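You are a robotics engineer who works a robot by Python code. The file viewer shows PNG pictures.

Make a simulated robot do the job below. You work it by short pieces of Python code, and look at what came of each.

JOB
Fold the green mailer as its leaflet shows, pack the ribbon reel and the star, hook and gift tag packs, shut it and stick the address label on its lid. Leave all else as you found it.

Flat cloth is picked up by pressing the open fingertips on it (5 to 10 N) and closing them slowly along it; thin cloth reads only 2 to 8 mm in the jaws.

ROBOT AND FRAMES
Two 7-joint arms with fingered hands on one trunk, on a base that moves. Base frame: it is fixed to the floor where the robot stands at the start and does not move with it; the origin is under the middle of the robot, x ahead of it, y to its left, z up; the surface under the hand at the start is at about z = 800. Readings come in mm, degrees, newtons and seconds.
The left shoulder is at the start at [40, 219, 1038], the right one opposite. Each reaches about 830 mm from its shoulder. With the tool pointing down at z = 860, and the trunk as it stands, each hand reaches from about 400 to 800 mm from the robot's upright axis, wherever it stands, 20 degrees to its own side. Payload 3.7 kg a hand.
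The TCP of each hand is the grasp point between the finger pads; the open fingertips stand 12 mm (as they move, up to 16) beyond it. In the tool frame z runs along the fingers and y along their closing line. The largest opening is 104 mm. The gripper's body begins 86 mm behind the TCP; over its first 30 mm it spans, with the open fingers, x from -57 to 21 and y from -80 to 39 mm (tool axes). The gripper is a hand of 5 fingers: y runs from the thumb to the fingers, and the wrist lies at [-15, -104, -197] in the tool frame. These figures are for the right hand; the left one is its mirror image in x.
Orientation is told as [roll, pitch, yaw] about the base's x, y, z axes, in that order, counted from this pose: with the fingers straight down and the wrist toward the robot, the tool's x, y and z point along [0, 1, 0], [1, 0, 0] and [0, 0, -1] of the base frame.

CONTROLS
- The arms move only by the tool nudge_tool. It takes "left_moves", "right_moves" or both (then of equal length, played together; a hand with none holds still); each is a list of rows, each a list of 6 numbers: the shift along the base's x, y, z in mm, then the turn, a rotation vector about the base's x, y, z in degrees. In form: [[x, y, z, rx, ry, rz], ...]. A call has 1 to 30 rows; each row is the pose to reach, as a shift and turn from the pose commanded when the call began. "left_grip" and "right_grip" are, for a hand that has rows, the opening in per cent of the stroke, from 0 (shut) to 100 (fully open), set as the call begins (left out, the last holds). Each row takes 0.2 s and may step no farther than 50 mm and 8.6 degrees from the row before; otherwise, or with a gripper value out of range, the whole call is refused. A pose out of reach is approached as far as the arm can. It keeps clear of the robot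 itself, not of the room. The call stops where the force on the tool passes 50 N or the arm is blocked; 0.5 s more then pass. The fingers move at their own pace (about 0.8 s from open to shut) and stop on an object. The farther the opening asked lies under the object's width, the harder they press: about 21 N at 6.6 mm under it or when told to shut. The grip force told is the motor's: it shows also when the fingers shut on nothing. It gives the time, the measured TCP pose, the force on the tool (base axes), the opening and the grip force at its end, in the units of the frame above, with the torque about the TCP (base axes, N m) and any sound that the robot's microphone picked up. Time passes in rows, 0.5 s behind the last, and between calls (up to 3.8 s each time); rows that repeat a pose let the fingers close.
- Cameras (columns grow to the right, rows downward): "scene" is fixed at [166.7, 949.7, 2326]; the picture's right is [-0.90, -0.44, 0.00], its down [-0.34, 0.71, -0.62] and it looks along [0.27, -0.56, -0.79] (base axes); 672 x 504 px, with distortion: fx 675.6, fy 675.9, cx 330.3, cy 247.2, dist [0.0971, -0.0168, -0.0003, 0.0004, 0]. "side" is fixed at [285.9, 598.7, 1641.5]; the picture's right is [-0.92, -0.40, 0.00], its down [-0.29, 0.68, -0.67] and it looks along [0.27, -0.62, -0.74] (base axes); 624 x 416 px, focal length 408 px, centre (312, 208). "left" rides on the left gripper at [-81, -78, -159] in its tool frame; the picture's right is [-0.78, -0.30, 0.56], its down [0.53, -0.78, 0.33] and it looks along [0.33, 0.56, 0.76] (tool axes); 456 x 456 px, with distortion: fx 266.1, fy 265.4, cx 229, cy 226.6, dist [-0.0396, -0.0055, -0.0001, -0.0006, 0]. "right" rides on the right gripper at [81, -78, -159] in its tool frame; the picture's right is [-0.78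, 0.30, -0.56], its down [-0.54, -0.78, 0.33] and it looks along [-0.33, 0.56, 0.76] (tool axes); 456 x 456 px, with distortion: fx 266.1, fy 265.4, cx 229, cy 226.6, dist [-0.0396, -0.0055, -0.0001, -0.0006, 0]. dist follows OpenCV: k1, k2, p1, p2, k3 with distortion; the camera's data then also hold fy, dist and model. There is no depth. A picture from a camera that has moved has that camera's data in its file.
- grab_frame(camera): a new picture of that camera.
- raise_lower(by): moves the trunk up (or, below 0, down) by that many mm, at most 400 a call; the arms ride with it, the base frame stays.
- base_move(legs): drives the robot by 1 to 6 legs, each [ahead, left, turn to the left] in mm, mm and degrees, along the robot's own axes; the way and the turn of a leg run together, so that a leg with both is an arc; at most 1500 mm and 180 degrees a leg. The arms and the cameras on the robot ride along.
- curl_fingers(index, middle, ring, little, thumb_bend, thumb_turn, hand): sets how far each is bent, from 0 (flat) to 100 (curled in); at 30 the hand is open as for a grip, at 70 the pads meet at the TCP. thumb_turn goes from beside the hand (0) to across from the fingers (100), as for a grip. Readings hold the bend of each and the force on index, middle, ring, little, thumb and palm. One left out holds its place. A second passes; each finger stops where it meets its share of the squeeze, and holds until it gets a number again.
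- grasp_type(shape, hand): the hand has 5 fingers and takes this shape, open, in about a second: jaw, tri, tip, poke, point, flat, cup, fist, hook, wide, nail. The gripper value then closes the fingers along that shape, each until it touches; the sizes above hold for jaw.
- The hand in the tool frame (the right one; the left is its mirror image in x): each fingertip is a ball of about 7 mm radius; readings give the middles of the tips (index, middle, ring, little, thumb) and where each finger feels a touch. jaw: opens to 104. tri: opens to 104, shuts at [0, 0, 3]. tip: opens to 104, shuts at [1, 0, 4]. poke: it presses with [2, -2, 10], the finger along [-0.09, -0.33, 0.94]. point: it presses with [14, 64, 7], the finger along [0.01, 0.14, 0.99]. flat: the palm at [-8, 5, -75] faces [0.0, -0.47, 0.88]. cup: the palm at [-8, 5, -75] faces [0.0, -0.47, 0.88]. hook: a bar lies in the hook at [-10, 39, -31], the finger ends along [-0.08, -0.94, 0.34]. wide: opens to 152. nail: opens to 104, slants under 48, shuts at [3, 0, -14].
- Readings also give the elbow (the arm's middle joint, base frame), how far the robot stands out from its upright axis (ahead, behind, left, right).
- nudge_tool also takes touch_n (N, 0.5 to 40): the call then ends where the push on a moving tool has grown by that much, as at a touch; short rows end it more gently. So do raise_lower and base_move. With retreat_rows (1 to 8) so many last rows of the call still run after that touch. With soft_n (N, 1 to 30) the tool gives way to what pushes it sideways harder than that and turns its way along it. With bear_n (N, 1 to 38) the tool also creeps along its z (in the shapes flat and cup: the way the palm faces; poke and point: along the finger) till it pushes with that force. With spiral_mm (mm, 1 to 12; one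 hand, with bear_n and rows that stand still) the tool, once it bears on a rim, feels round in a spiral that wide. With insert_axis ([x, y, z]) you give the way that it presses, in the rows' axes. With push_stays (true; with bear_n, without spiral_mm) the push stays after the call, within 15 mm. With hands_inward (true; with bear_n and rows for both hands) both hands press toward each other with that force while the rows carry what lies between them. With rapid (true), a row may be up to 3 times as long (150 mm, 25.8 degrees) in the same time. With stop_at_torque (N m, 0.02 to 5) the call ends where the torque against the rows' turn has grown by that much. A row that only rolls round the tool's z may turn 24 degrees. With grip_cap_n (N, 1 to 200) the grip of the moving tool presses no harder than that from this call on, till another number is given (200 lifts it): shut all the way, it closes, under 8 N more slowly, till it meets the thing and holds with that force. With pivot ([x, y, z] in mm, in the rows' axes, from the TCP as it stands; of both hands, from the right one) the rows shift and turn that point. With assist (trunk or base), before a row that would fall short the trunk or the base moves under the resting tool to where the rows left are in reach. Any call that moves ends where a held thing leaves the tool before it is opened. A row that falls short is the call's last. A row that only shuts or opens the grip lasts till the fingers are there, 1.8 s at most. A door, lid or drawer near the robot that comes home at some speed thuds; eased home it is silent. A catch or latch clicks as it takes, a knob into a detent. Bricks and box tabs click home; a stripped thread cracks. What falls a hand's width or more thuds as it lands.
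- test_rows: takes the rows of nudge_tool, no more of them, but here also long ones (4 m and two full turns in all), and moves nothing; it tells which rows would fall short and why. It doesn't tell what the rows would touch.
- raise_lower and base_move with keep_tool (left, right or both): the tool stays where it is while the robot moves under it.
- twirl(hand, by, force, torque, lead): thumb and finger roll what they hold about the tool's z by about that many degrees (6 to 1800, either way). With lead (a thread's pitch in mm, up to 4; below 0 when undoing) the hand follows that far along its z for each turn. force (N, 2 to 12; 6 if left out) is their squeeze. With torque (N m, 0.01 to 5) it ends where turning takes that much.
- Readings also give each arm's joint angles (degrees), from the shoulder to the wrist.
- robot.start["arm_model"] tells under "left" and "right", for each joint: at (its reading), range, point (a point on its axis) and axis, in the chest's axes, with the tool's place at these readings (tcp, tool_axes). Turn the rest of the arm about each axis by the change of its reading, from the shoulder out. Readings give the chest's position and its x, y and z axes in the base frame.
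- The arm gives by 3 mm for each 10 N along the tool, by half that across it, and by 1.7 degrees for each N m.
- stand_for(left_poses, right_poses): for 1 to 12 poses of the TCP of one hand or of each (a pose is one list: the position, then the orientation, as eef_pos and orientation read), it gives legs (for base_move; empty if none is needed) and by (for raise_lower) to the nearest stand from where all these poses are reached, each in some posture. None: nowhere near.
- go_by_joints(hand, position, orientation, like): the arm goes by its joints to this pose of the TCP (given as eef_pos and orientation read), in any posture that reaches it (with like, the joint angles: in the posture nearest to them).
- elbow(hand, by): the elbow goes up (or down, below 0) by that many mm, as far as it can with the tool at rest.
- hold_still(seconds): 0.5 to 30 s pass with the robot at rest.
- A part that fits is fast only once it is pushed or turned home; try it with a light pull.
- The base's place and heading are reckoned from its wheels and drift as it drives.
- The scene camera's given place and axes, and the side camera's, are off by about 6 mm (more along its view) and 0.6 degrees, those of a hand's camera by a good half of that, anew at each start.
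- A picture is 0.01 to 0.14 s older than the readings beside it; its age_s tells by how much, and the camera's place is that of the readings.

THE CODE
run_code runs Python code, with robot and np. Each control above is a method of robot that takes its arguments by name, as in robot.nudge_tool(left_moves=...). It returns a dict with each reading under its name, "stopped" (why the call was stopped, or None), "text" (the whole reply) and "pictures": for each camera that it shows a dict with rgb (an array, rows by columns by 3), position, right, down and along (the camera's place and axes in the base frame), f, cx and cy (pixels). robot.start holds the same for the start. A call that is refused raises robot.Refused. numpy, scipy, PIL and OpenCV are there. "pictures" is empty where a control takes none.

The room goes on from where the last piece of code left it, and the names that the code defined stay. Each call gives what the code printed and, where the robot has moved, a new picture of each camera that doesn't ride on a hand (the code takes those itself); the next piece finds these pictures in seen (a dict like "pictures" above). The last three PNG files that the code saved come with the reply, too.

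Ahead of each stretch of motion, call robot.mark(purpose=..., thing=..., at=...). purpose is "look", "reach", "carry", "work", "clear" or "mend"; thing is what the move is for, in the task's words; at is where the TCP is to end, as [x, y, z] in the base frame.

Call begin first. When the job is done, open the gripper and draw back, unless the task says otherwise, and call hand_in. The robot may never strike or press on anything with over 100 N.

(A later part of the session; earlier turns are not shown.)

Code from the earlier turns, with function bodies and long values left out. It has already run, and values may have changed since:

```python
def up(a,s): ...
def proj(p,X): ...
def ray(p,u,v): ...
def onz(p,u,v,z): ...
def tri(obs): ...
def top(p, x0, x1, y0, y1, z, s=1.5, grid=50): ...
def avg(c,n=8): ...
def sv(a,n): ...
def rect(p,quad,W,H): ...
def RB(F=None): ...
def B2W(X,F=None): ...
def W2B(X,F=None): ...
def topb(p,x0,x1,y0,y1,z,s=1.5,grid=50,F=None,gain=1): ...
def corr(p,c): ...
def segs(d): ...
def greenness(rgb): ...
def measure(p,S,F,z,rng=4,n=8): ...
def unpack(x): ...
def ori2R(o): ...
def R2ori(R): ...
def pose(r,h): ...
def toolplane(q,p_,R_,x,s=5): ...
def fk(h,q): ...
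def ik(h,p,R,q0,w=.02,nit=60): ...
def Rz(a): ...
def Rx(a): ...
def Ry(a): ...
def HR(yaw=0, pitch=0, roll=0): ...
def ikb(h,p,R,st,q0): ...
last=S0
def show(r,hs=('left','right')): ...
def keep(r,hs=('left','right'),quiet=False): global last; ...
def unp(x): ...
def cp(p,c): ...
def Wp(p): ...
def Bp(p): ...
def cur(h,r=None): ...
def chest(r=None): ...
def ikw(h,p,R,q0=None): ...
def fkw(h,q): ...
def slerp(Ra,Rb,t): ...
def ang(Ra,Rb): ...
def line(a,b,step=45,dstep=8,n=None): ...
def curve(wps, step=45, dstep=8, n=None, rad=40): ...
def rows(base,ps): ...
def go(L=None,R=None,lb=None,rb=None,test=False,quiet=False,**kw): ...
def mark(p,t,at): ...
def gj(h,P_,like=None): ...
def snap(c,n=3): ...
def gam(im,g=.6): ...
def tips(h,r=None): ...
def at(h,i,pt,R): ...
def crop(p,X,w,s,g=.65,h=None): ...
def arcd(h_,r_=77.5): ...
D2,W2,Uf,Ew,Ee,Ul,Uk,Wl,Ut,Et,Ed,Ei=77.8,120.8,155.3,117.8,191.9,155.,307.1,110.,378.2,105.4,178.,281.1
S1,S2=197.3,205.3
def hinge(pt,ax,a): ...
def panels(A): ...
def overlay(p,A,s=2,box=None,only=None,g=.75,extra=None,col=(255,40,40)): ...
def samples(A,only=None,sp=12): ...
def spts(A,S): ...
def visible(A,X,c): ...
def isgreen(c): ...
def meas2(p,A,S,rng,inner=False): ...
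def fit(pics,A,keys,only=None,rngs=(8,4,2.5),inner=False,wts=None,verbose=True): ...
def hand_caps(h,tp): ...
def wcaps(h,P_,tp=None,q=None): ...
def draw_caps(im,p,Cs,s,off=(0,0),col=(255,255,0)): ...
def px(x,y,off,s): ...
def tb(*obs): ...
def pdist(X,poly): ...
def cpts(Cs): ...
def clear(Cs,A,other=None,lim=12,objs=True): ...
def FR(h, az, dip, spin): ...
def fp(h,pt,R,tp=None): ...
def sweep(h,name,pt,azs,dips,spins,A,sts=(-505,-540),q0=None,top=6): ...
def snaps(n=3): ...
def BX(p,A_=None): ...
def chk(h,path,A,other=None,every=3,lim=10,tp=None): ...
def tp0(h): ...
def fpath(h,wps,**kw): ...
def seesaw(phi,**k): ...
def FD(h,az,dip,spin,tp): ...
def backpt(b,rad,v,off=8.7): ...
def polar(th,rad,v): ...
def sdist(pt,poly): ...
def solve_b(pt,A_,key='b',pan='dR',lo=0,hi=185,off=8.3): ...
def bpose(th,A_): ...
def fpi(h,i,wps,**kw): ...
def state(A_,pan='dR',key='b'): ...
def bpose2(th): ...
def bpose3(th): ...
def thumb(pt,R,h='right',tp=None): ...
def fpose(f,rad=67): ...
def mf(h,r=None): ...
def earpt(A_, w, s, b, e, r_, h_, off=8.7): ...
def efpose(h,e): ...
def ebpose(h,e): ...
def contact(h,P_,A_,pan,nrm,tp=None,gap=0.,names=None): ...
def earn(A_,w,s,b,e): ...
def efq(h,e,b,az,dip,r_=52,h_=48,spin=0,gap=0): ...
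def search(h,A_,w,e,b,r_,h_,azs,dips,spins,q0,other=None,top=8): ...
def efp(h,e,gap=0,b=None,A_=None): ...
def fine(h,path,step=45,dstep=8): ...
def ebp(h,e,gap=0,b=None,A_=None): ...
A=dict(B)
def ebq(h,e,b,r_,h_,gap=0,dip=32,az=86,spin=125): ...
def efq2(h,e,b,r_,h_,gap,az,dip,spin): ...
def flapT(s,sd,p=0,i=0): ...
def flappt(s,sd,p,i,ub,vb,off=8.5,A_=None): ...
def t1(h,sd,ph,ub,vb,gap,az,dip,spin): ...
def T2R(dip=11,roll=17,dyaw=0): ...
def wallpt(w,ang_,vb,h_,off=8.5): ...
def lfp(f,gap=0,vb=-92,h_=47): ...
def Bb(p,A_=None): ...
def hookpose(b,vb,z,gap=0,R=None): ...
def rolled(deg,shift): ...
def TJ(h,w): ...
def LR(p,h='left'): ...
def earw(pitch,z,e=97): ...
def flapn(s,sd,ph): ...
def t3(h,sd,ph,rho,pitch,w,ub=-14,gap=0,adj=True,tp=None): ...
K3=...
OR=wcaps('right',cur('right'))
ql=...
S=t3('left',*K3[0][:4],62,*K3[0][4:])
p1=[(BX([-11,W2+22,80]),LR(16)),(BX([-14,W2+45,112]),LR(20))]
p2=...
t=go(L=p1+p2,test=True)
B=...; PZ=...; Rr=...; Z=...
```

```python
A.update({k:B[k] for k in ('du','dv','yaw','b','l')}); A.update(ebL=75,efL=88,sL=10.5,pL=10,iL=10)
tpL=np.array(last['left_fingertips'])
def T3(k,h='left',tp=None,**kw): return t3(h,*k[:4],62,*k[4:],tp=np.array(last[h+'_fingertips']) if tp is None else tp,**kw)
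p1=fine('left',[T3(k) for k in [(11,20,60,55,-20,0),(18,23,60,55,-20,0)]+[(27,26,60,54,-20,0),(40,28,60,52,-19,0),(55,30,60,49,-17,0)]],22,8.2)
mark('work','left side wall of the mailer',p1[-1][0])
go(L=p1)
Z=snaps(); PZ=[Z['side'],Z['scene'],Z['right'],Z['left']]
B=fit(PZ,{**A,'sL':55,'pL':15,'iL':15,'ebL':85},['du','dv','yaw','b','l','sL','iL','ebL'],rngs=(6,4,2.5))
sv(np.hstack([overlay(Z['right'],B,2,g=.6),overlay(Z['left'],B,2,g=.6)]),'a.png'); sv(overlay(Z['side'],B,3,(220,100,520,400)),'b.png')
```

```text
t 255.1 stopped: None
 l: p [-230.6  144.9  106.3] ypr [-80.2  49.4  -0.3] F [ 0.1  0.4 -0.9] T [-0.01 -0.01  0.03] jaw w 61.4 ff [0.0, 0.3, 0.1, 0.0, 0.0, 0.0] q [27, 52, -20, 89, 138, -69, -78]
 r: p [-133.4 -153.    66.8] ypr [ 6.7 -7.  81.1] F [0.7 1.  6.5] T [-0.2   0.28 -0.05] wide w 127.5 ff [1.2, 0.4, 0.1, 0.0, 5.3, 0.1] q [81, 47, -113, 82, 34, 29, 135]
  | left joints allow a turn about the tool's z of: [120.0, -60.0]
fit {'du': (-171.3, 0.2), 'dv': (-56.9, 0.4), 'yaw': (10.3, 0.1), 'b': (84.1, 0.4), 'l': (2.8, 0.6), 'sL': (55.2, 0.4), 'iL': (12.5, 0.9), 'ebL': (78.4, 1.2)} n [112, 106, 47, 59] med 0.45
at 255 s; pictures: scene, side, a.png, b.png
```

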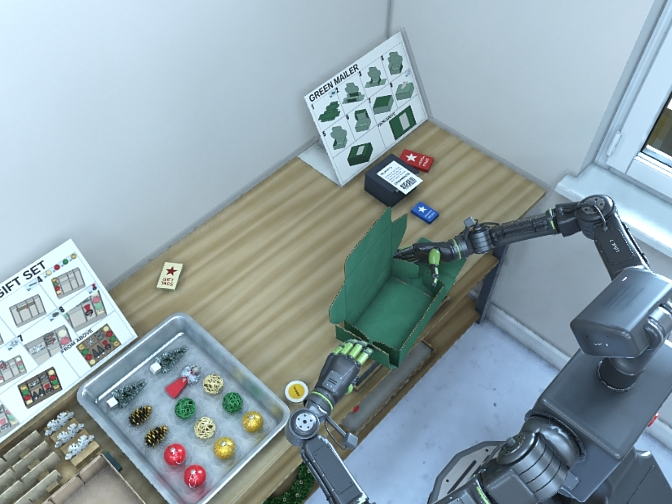

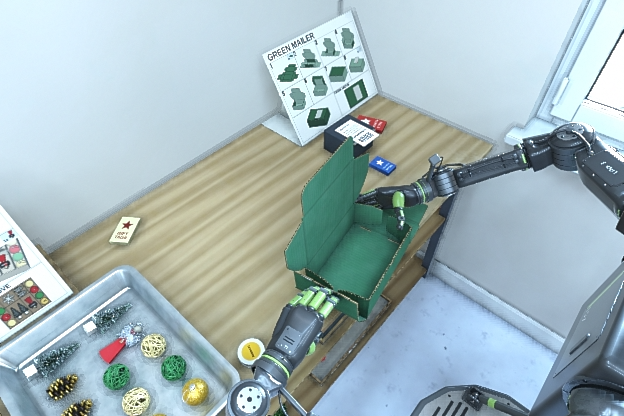

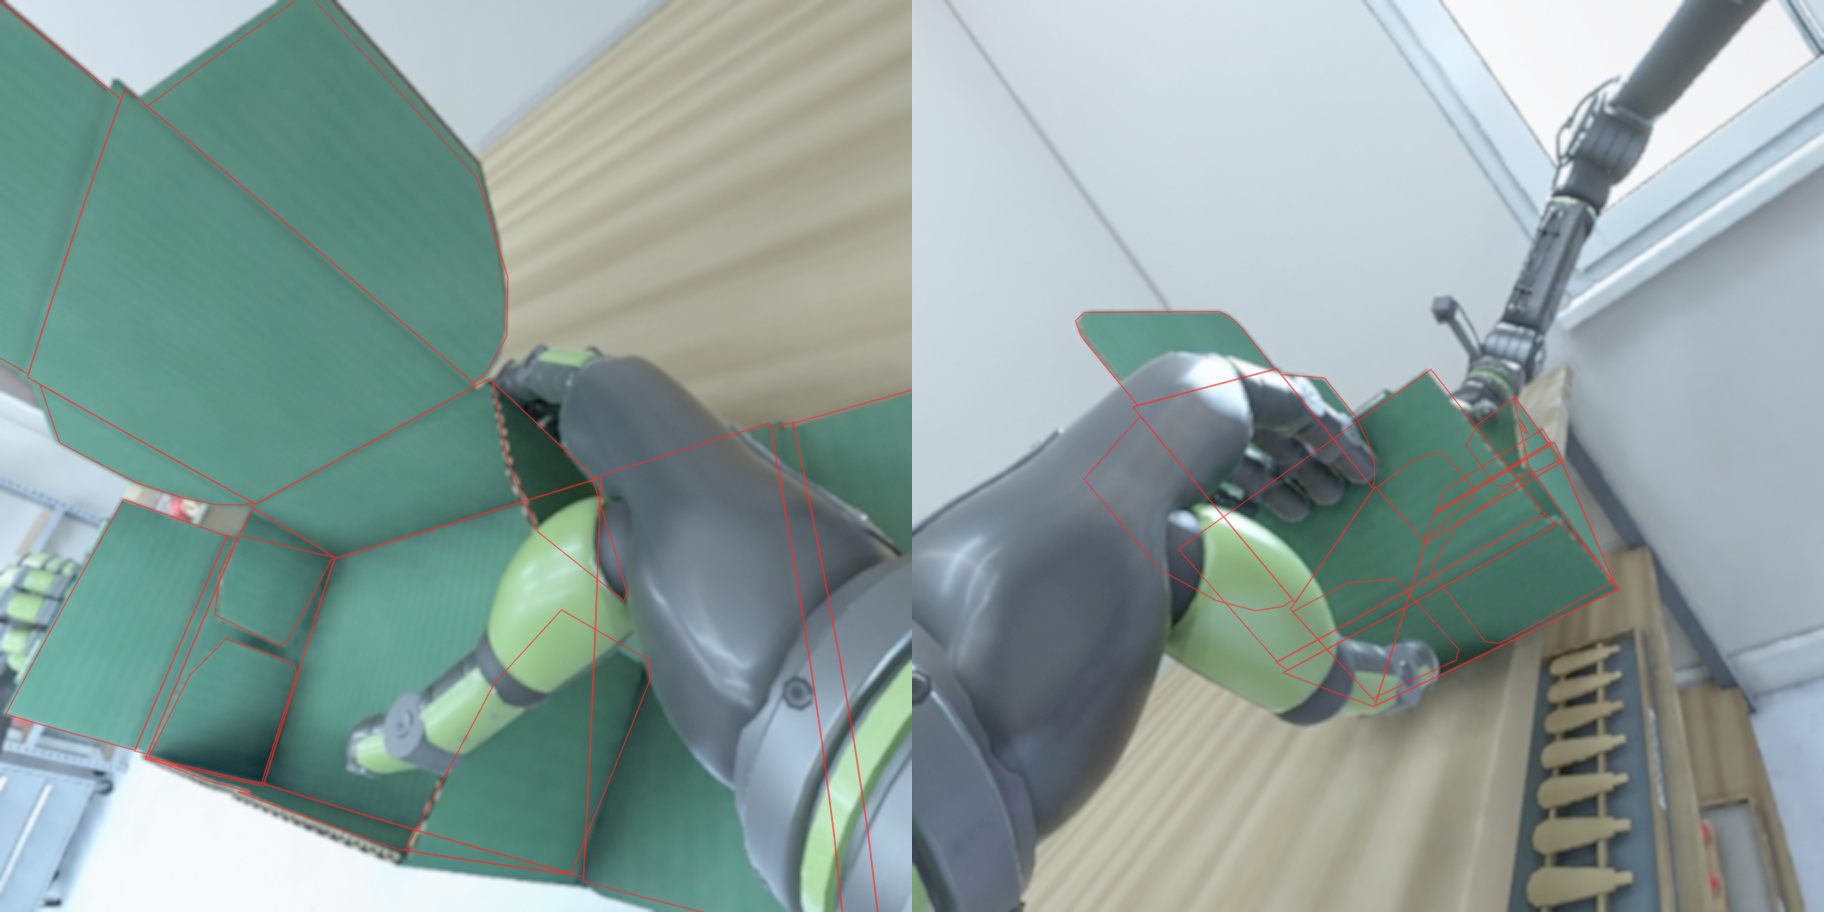

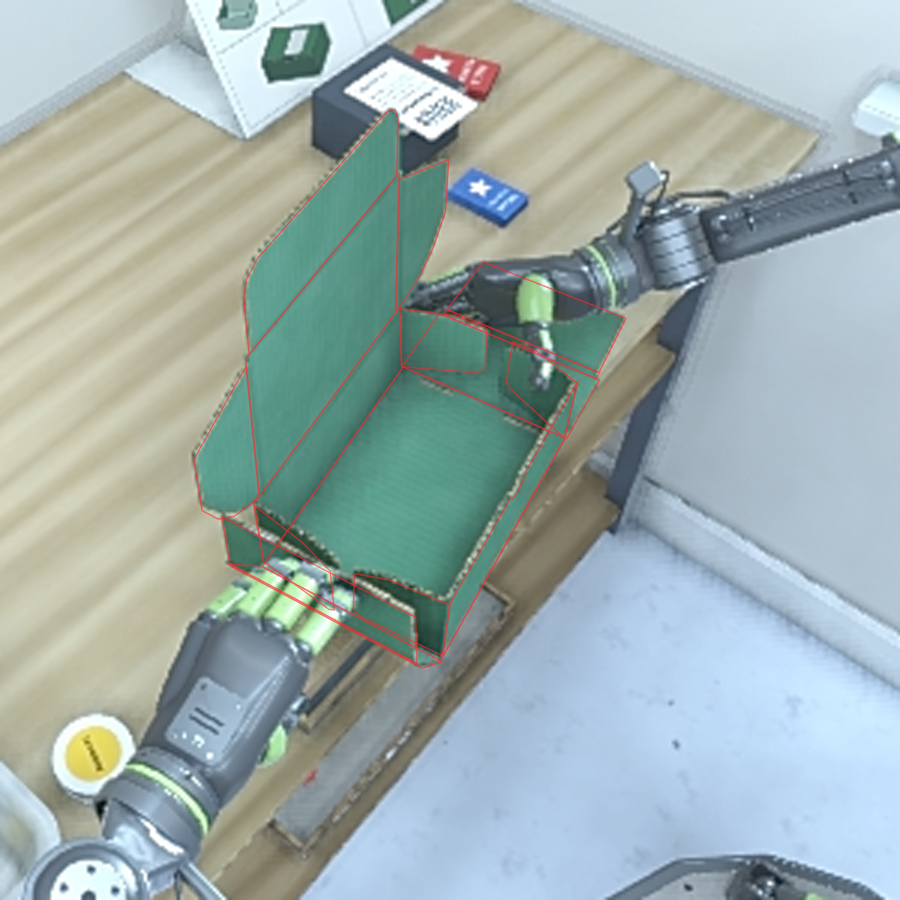

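```python
A.update({k:B[k] for k in ('du','dv','yaw','b','l')}); A.update(ebL=85,dv=-57.5)
p1=fine('left',[T3(k) for k in [(70,31,59,46,-13,0),(82,34,58,44,-11,0),(90,42,56,42,-10,0),(91,58,54,39,-10,0),(91,74,52,35,-10,0),(91,90,50,31,-10,0)]],22,8.2)
mark('work','left inner wall of the mailer',p1[-1][0])
go(L=p1)
Z=snaps(); PZ=[Z['side'],Z['scene'],Z['right'],Z['left']]
B=fit(PZ,{**A,'sL':91,'pL':45,'iL':45,'ebL':90,'efL':90},['du','dv','yaw','b','l','sL','iL'],rngs=(5,3,2.5))
sv(np.hstack([overlay(Z['right'],B,2,g=.6),overlay(Z['left'],B,2,g=.6)]),'a.png'); sv(np.hstack([gam(up(Z['right']['rgb'][220:420,20:220],4.5),.55),gam(up(Z['left']['rgb'][120:320,170:370],4.5),.6)]),'b.png')
```

```text
t 257.2 stopped: None
 l: p [-207.7   35.4   75.8] ypr [-79.6  31.    0.2] F [0.  0.9 2.1] T [-0.11  0.01  0.03] jaw w 61.8 ff [0.1, 2.5, 0.0, 0.0, 0.0, 0.0] q [44, 45, -41, 97, 111, -57, -55]
 r: p [-133.6 -152.9   66.9] ypr [ 6.7 -7.  81.1] F [-0.5  0.2  4.7] T [-0.19  0.27 -0.02] wide w 127.1 ff [1.1, 0.2, 0.0, 0.0, 5.3, 0.0] q [81, 47, -113, 82, 34, 29, 135]
  | left joints allow a turn about the tool's z of: [140.0, -190.0]
fit {'du': (-172.1, 0.2), 'dv': (-54.6, 0.4), 'yaw': (10.4, 0.1), 'b': (84.4, 0.4), 'l': (3.2, 0.6), 'sL': (91.3, 0.9), 'iL': (43.1, 9.1)} n [104, 98, 52, 76] med 0.49
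at 257 s; pictures: scene, side, a.png, b.png
```

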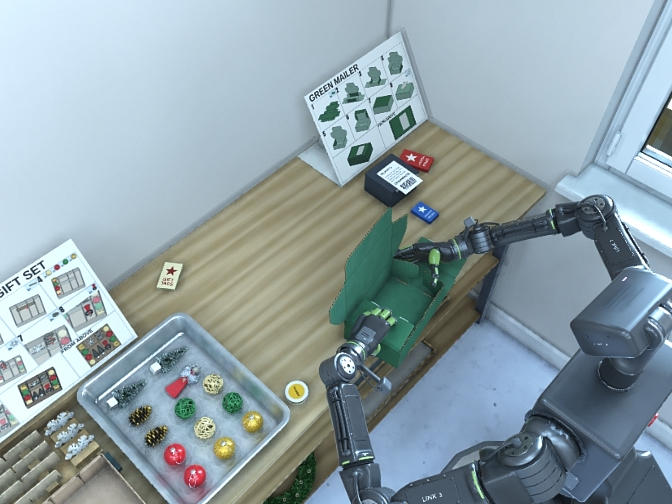

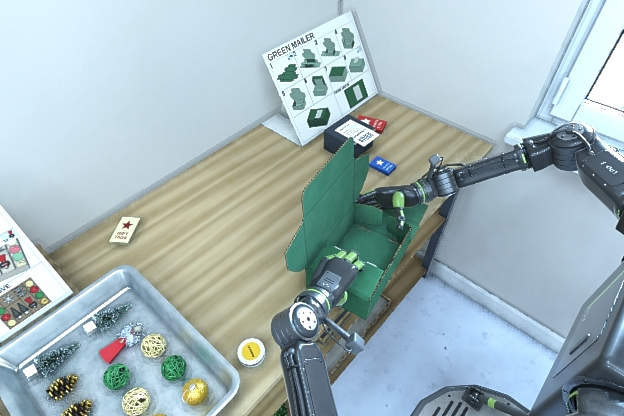

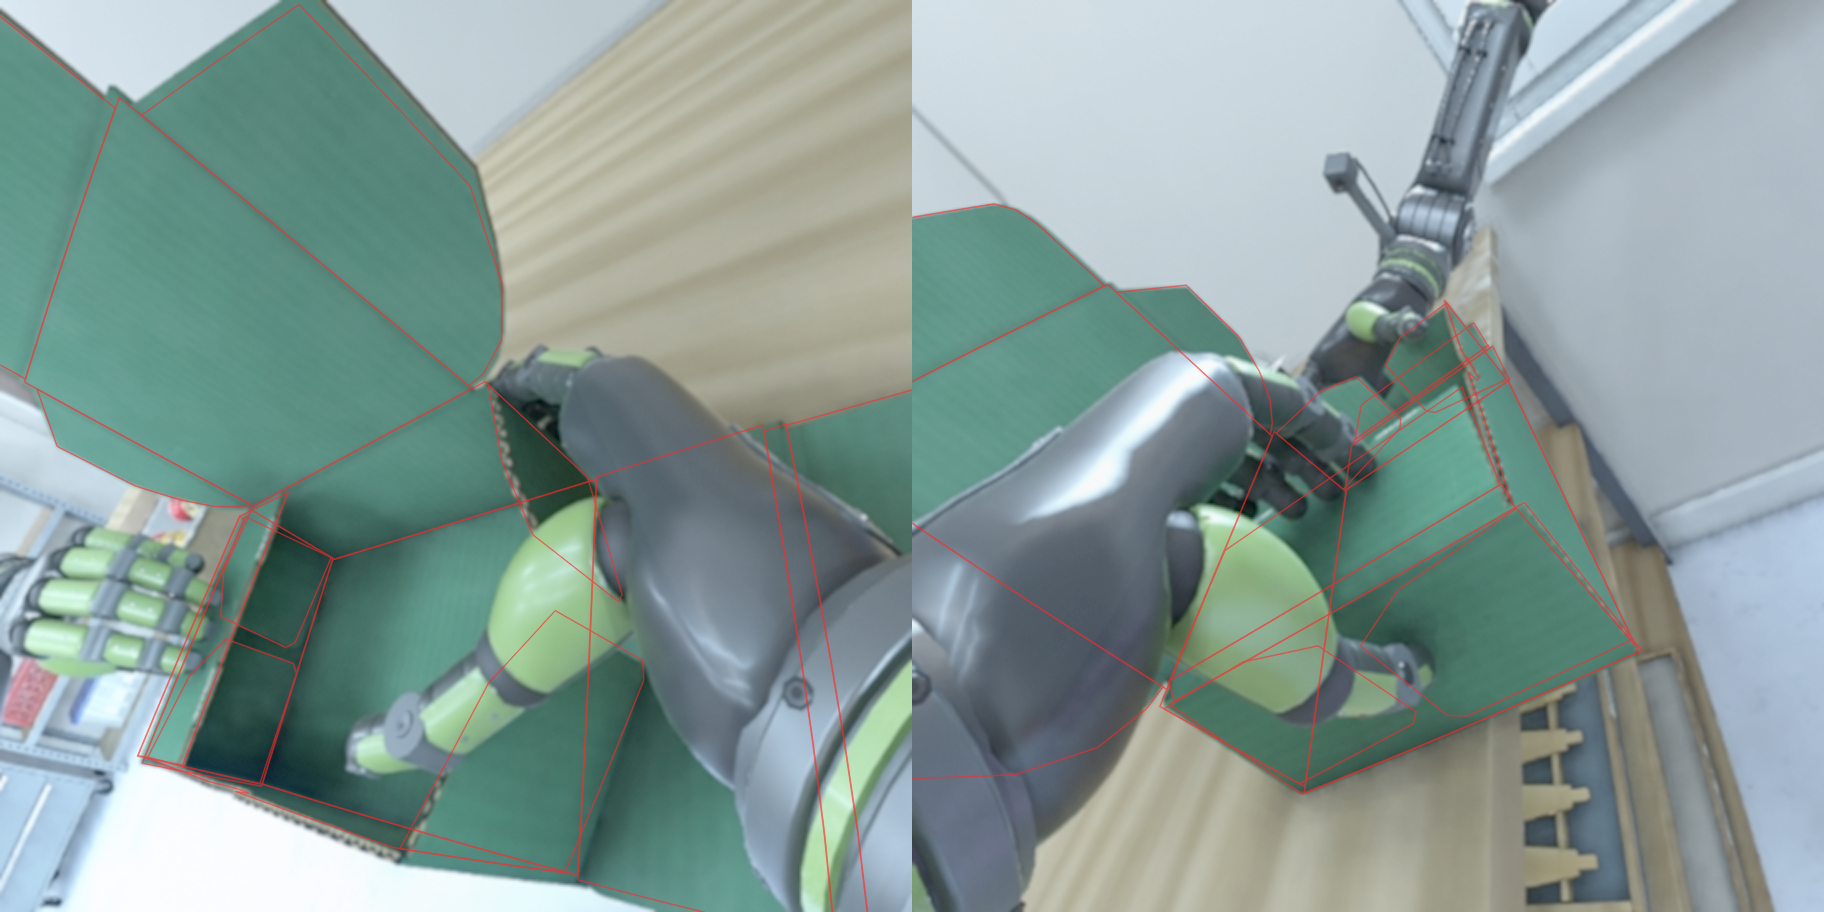

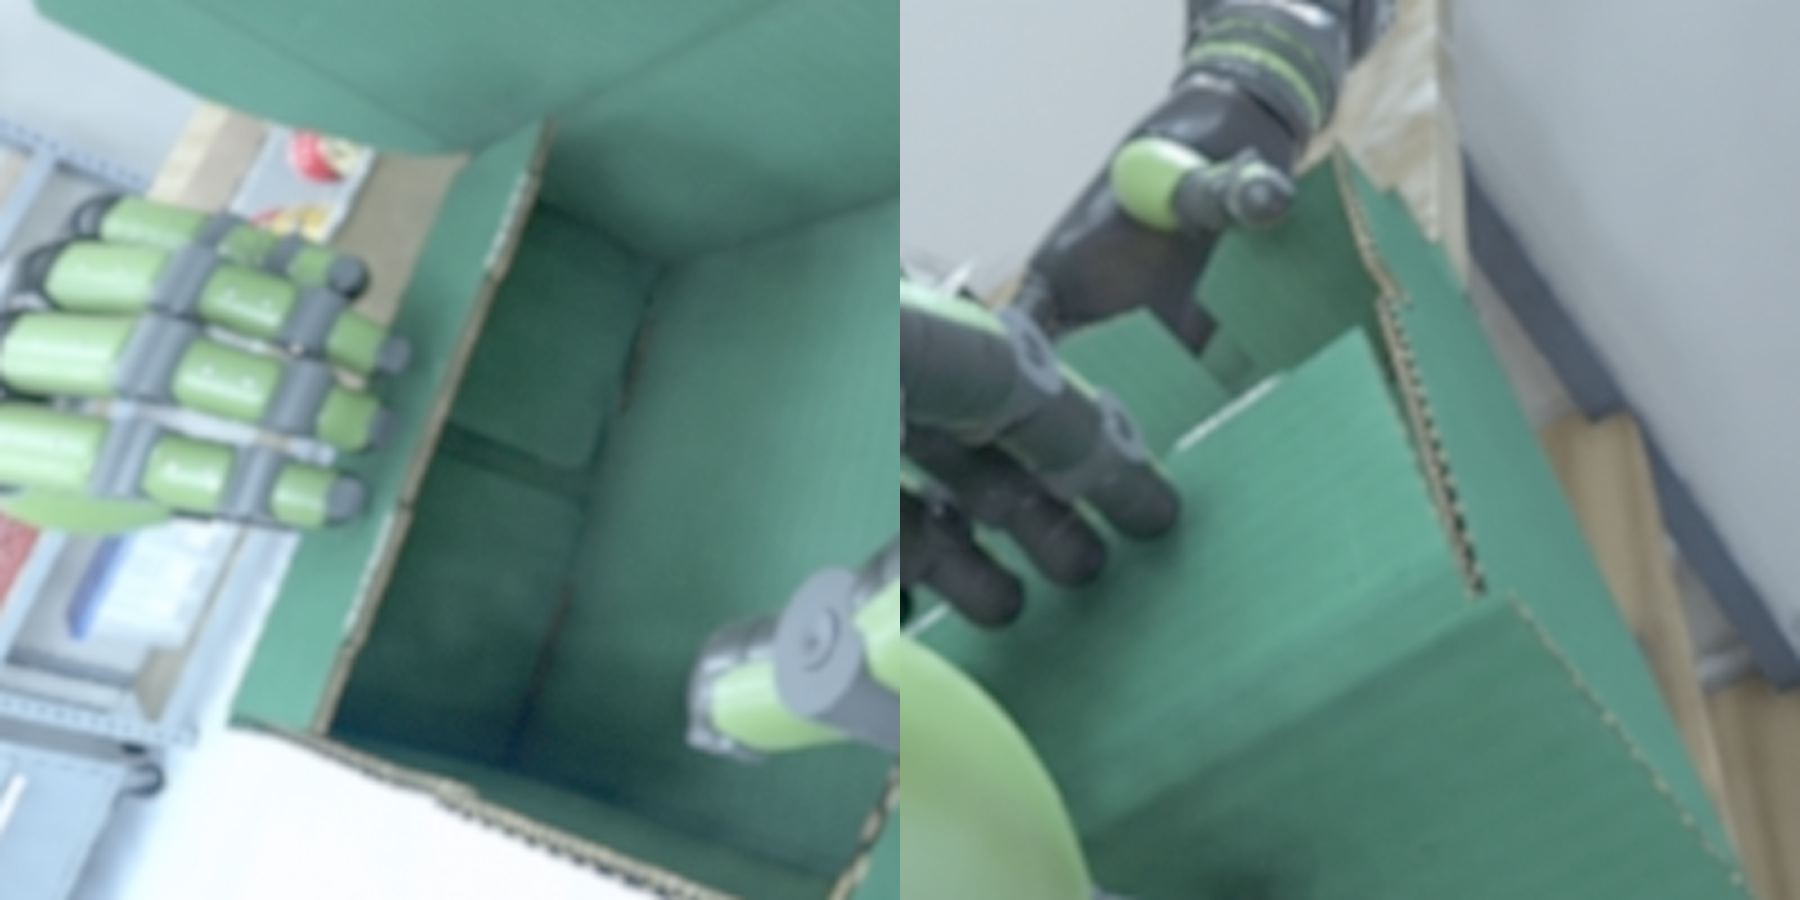

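```python
A.update({k:B[k] for k in ('du','yaw','b','l')}); A.update(dv=-56,sL=91,efL=90,ebL=90)
print([Bb(t).round(1).tolist() for t in tips('left')])
def rollpose(h,ph,rho,ub=-10,wt=9.5,sd=90,width=None):
    # fingertip on the inner wall, thumb on the outer wall; returns pose and opening
    s=1 if h=='left' else -1
    F=Bb(flappt(s,sd,ph/2,ph/2,ub,S2+rho,8.5)); dw=W2+wt-s*F[1]
    if width is None: pitch=np.interp(ph,[115,135,152,168,180],[17,12.5,8,4,0]); D=dw/np.cos(np.radians(pitch)); width=D-14.7
    else: D=width+14.7; pitch=np.degrees(np.arccos(min(1,dw/D)))
    tp=TJ(h,width); tp[:4,1]+=D/2-tp[1,1]; tp[4,1]=-D/2; tp[:,2]=[4.5,4.3,1.2,-11,3]
    return fp(h,BX(F),LR(pitch,h),tp[1]),width,pitch,tp
for ph,rho,w in ((100,54,62),(108,57,62),(116,60,62),(135,58,None),(152,56,None),(168,54,None),(180,54,None)):
    P_,w,pt,tp=rollpose('left',ph,rho,width=w)
    print(ph,Bb(P_[0]).round(1),round(w),round(pt),clear(wcaps('left',P_,tp),{**A,'sL':90,'pL':ph/2,'iL':ph/2},OR,lim=7))
p1=fine('left',[rollpose('left',ph,rho,width=62)[0] for ph,rho in ((100,54),(108,57),(116,60))],15,6)
go(L=p1,R=[cur('right')]*len(p1),right_grip=81)
Z=snaps(); PZ=[Z['side'],Z['scene'],Z['right'],Z['left']]
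B=fit(PZ,{**A,'pL':58,'iL':58,'b':87},['du','dv','yaw','b','l','sL','iL'],rngs=(5,3,2.5))
sv(np.hstack([overlay(Z['right'],B,2,g=.6),overlay(Z['left'],B,2,g=.6)]),'a.png'); sv(np.hstack([gam(up(Z['right']['rgb'][220:420,20:220],4.5),.55),gam(up(Z['left']['rgb'][120:320,170:370],4.5),.6)]),'b.png')
```

```text
[[-25.3, 61.6, 91.3], [-7.3, 60.5, 91.9], [9.6, 63.6, 94.2], [23.0, 68.0, 106.9], [-17.8, 128.1, 53.4]]
100 [-21.   96.9  70.7] 62 24 {'i3-iL': 0.1, 'm3-iL': 0.3, 't3-sL': 1.6, 'r3-iL': 3.4, 't3-efL': 4.6}
108 [-21.   95.2  65.2] 62 18 {'i3-iL': 0.1, 'm3-iL': 0.3, 't3-sL': 1.5, 'r3-iL': 3.4, 't3-efL': 4.5}
116 [-21.   94.5  57.5] 62 15 {'i3-iL': 0.2, 'm3-iL': 0.3, 't3-sL': 1.4, 'r3-iL': 3.3, 't3-efL': 4.4}
135 [-21.   99.3  43.2] 51 12 {'i3-iL': 0.2, 'm3-iL': 0.3, 't3-sL': 1.4, 'r3-iL': 2.8, 't3-efL': 4.4}
152 [-21.  105.4  35.2] 37 8 {'i3-iL': 0.2, 'm3-iL': 0.3, 't3-sL': 1.3, 'r3-iL': 2.3, 't3-efL': 4.3, 'l3-iL': 6.7}
168 [-21.  112.1  30.8] 22 4 {'i3-iL': 0.3, 'm3-iL': 0.3, 't3-sL': 1.2, 'r3-iL': 1.7, 't3-efL': 4.2, 'l3-iL': 4.3}
180 [-21.  117.3  28.3] 11 0 {'i3-iL': 0.3, 'm3-iL': 0.3, 't3-sL': 1.1, 'r3-iL': 1.3, 'l3-iL': 2.8, 't3-efL': 4.1, 'i3-efL': 5.3}
t 258.5 stopped: None
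 l: p [-209.7   31.6   57.6] ypr [-79.9  15.3   0.4] F [-0.1  0.3  2.8] T [-0.07 -0.02 -0.01] jaw w 61.3 ff [0.5, 1.7, 0.1, 0.0, 0.0, 0.0] q [53, 43, -50, 98, 97, -63, -41]
 r: p [-132.2 -154.8   65.8] ypr [ 6.5 -6.7 81.2] F [1.7 0.  3.5] T [-0.12  0.12  0.  ] wide w 118.0 ff [1.2, 0.5, 0.0, 0.0, 3.3, 0.1] q [80, 47, -113, 82, 34, 29, 135]
  | left joints allow a turn about the tool's z of: [150.0, -180.0]
  | right joints allow a turn about the tool's z of: [30.0, -70.0]
fit {'du': (-172.2, 0.2), 'dv': (-55.9, 0.6), 'yaw': (10.1, 0.1), 'b': (87.2, 0.5), 'l': (5.0, 0.7), 'sL': (92.2, 0.9), 'iL': (44.9, 1.7)} n [97, 95, 56, 58] med 0.63
at 259 s; pictures: scene, side, a.png, b.png
```

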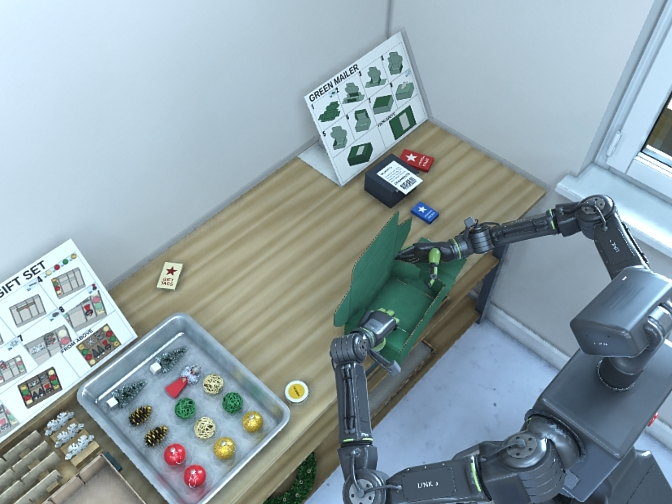

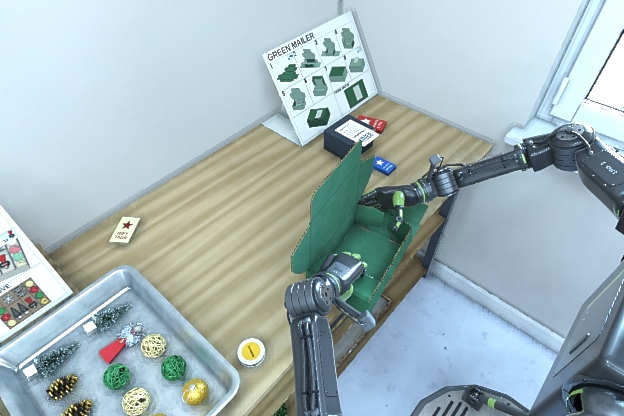

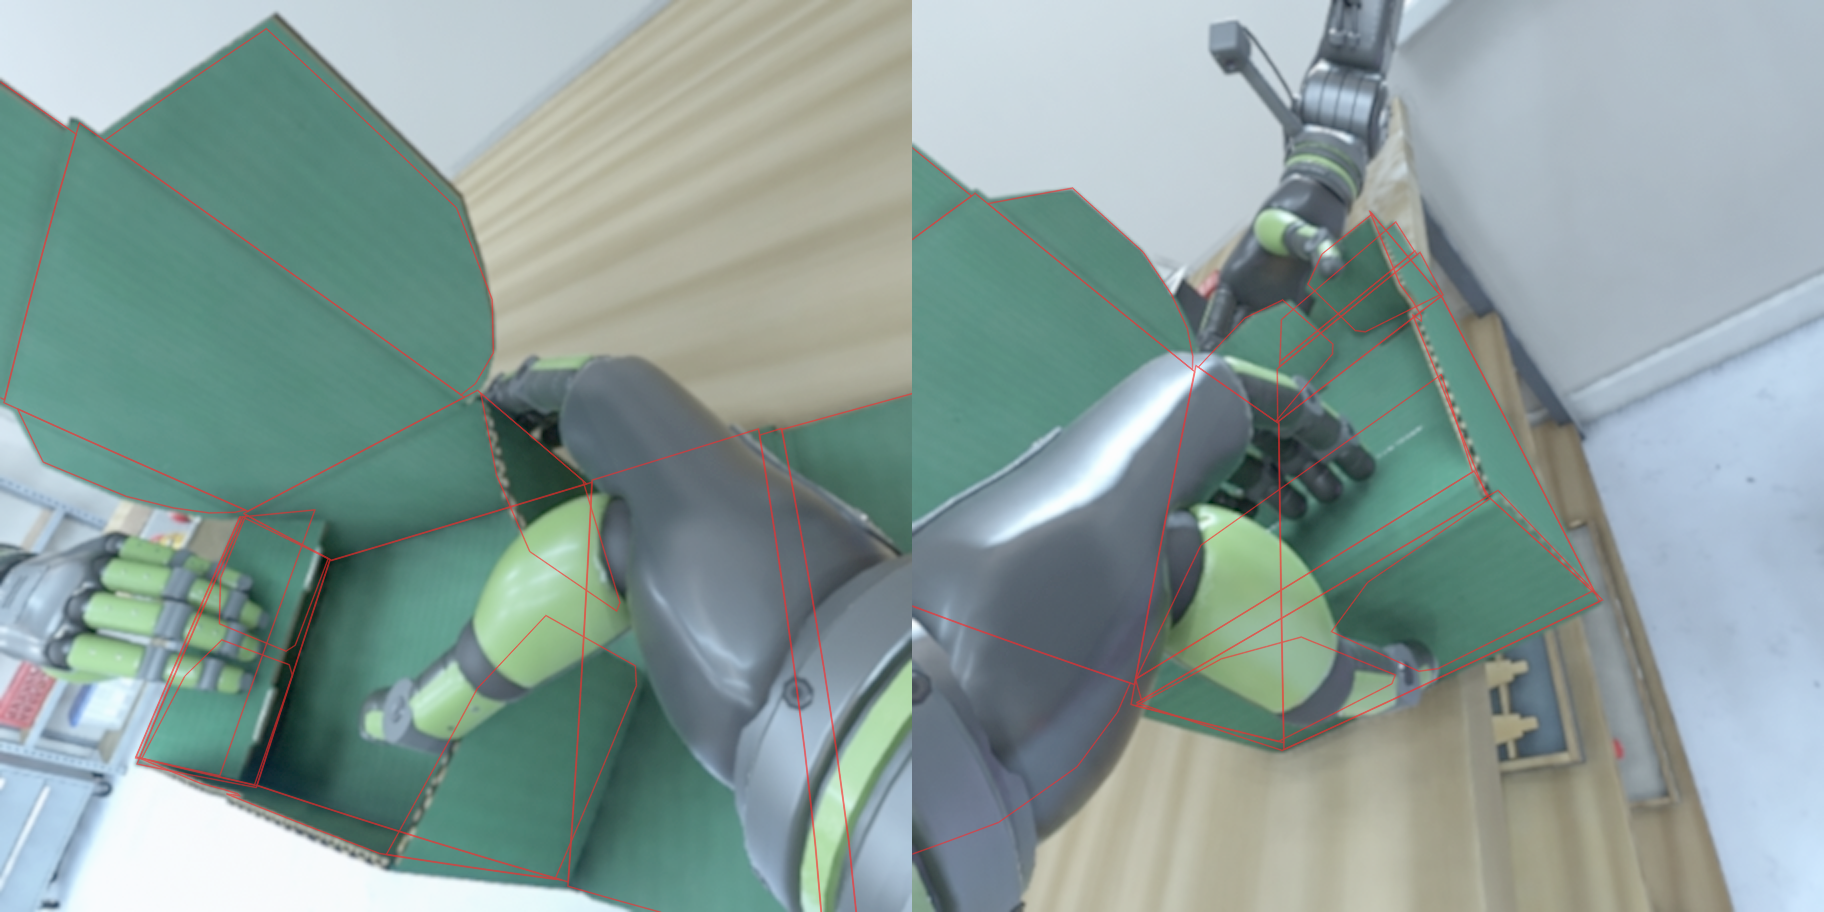

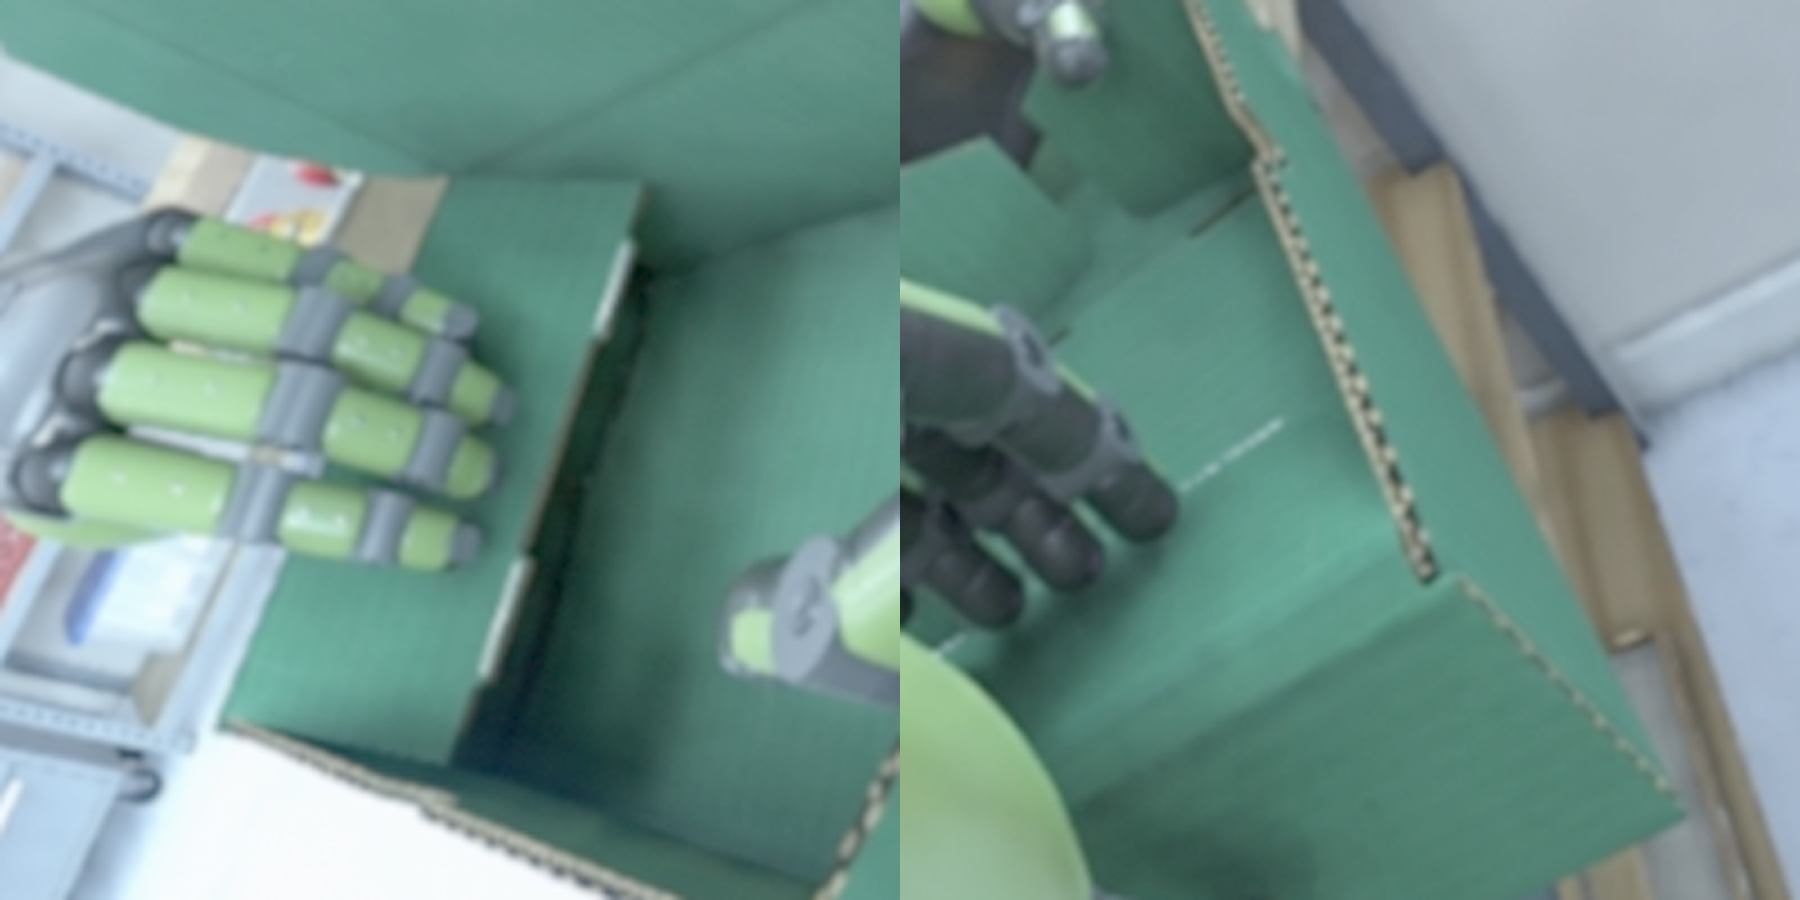

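```python
A.update(b=89,l=3)
Rr=cur('right')
for k,(ph,rho) in enumerate(((135,58),(152,56))):
    P_,w,pt,tp=rollpose('left',ph,rho,wt=10.5)
    p1=line(cur('left'),P_,n=2)
    go(L=p1,R=([(Rr[0]+[0,0,-1.2],Rr[1])]*2 if k==0 else None),left_grip=w/1.04)
    print(w,last['left_fingertips'],[Bb(t).round().tolist() for t in tips('left')])
    if abs(last['left_gripper_width']-w)>6 or last['stopped']: break
Z=snaps()
sv(np.hstack([gam(up(Z['right']['rgb'][220:420,20:220],4.5),.55),gam(up(Z['left']['rgb'][120:400,140:420],900/280)[:900,:900],.6)]),'b.png')
```

```text
t 259.6 stopped: None
 l: p [-212.4   39.    42.7] ypr [-79.8  12.2  -0.2] F [-0.2 -0.9  1.7] T [-0.07  0.01  0.  ] jaw w 49.2 ff [1.2, 0.6, 0.0, 0.0, 0.0, 0.1] q [55, 44, -54, 97, 97, -63, -41]
 r: p [-133.3 -154.5   63.6] ypr [ 6.7 -6.8 81.2] F [1.8 0.1 4.1] T [-0.17  0.2   0.07] wide w 119.5 ff [0.5, 0.5, 0.0, 0.1, 3.5, 0.0] q [80, 47, -113, 82, 34, 29, 135]
  | left joints allow a turn about the tool's z of: [150.0, -180.0]
  | right joints allow a turn about the tool's z of: [30.0, -70.0]
51.78970879281836 [[-5.5, 33.6, 4.5], [10.1, 33.9, 4.1], [27.8, 32.4, 0.4], [42.4, 32.1, -12.2], [0.1, -28.9, 3.6]] [[-28.0, 67.0, 45.0], [-13.0, 67.0, 46.0], [5.0, 69.0, 49.0], [20.0, 72.0, 61.0], [-22.0, 128.0, 33.0]]
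t 260.6 stopped: None
 l: p [-210.8   44.3   36.3] ypr [-79.5   8.3  -0.1] F [ 0.1 -3.2  0.9] T [-0.   -0.03 -0.03] jaw w 42.3 ff [1.1, 0.8, 0.5, 0.0, 0.3, 0.0] q [56, 43, -55, 97, 94, -65, -38]
 r: p [-133.5 -154.6   63.6] ypr [ 6.7 -6.7 81.3] F [1.3 1.4 3.9] T [-0.15  0.17  0.02] wide w 118.2 ff [0.5, 0.5, 0.0, 0.1, 3.6, 0.0] q [80, 47, -113, 82, 34, 29, 135]
  | left joints allow a turn about the tool's z of: [150.0, -180.0]
37.86942994402888 [[-5.5, 30.3, 3.1], [10.9, 30.4, 4.5], [27.6, 28.4, -0.4], [43.9, 29.4, -11.9], [-0.7, -24.0, 3.0]] [[-25.0, 75.0, 38.0], [-9.0, 75.0, 36.0], [8.0, 78.0, 41.0], [24.0, 78.0, 52.0], [-21.0, 129.0, 30.0]]
at 262 s; pictures: scene, side, b.png
```

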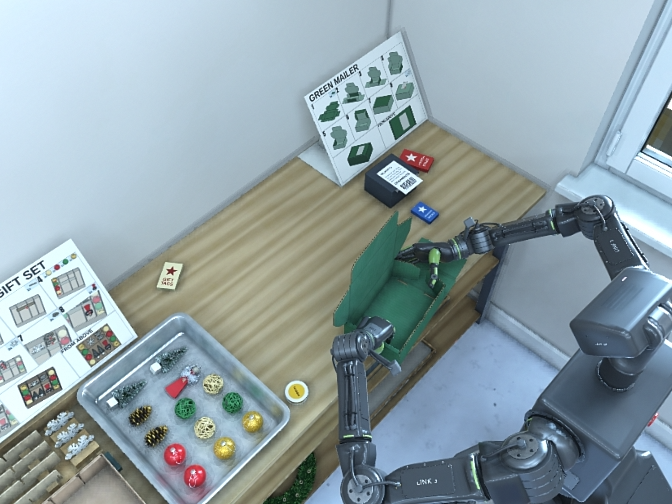

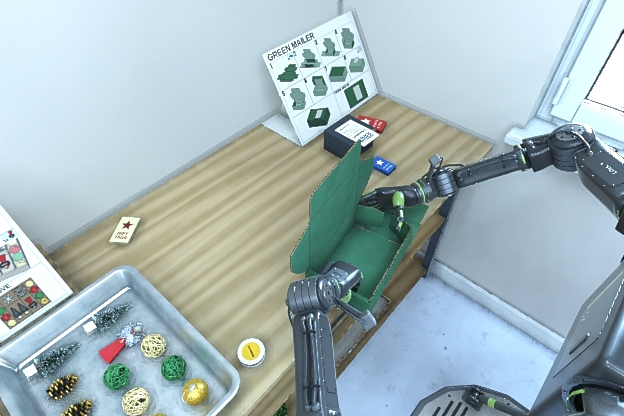

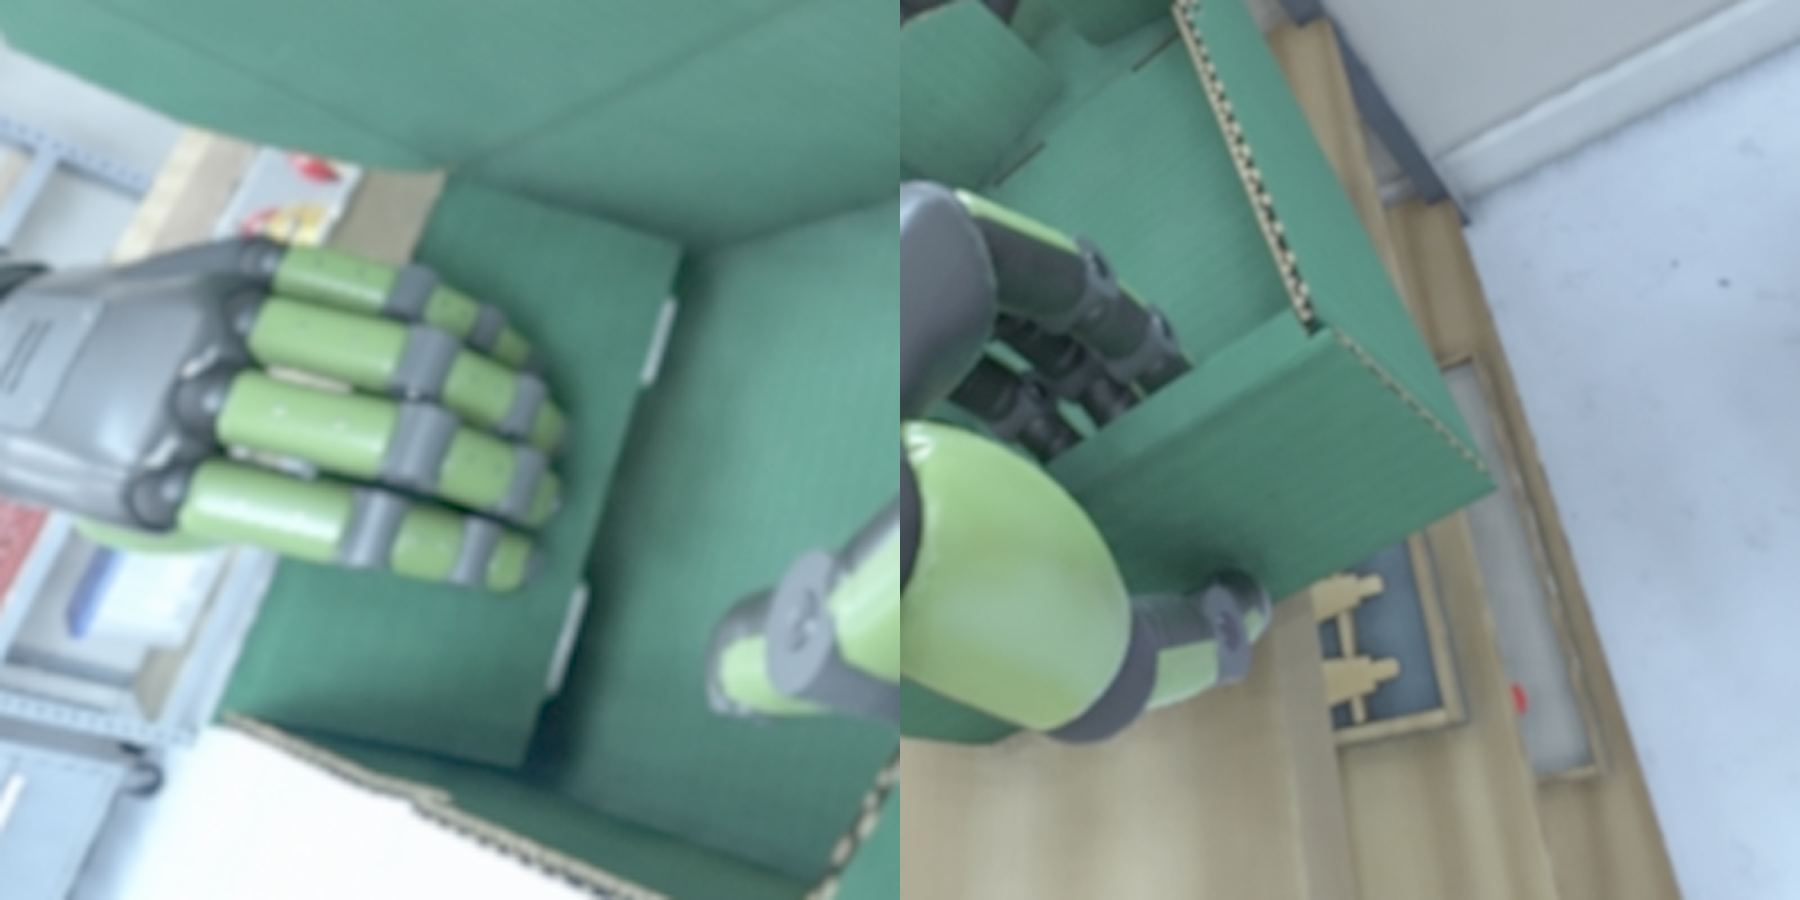

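```python
P_,w,pt,tp=rollpose('left',166,54,wt=8.5)
print(Bb(P_[0]),w,pt)
go(L=line(cur('left'),P_,n=7),left_grip=w/1.04)
print(w,last['left_fingertips'],[Bb(t).round().tolist() for t in tips('left')],last['left_gripper_force'])
Z=snaps()
sv(np.hstack([gam(up(Z['right']['rgb'][220:420,20:220],4.5),.55),gam(up(Z['left']['rgb'][120:400,140:420],900/280)[:900,:900],.6)]),'b.png')
```

```text
[-21.         110.76154149  31.43650593] 23.16840089086526 4.5
t 263.4 stopped: None
 l: p [-213.    47.8   29.6] ypr [-79.7   4.6   0.1] F [-0.6 -1.5  0.3] T [-0.01 -0.07 -0.05] jaw w 21.4 ff [0.7, 0.4, 0.0, 0.8, 0.0, 0.0] q [58, 43, -57, 97, 91, -67, -36]
 r: p [-133.6 -154.8   63.2] ypr [ 6.6 -6.7 81.1] F [ 1.5 -0.5  2.9] T [-0.21  0.12 -0.05] wide w 118.2 ff [0.8, 0.0, 0.1, 0.5, 3.0, 0.0] q [80, 47, -113, 82, 34, 29, 135]
  | left joints allow a turn about the tool's z of: [150.0, -180.0]
23.16840089086526 [[-6.2, 18.1, 2.4], [10.9, 19.5, 3.7], [26.5, 21.2, 0.3], [43.3, 16.5, -11.7], [0.2, -14.8, 3.2]] [[-28.0, 91.0, 29.0], [-11.0, 90.0, 27.0], [5.0, 88.0, 31.0], [22.0, 94.0, 43.0], [-21.0, 124.0, 25.0]] 0.1
at 263 s; pictures: scene, side, b.png
```

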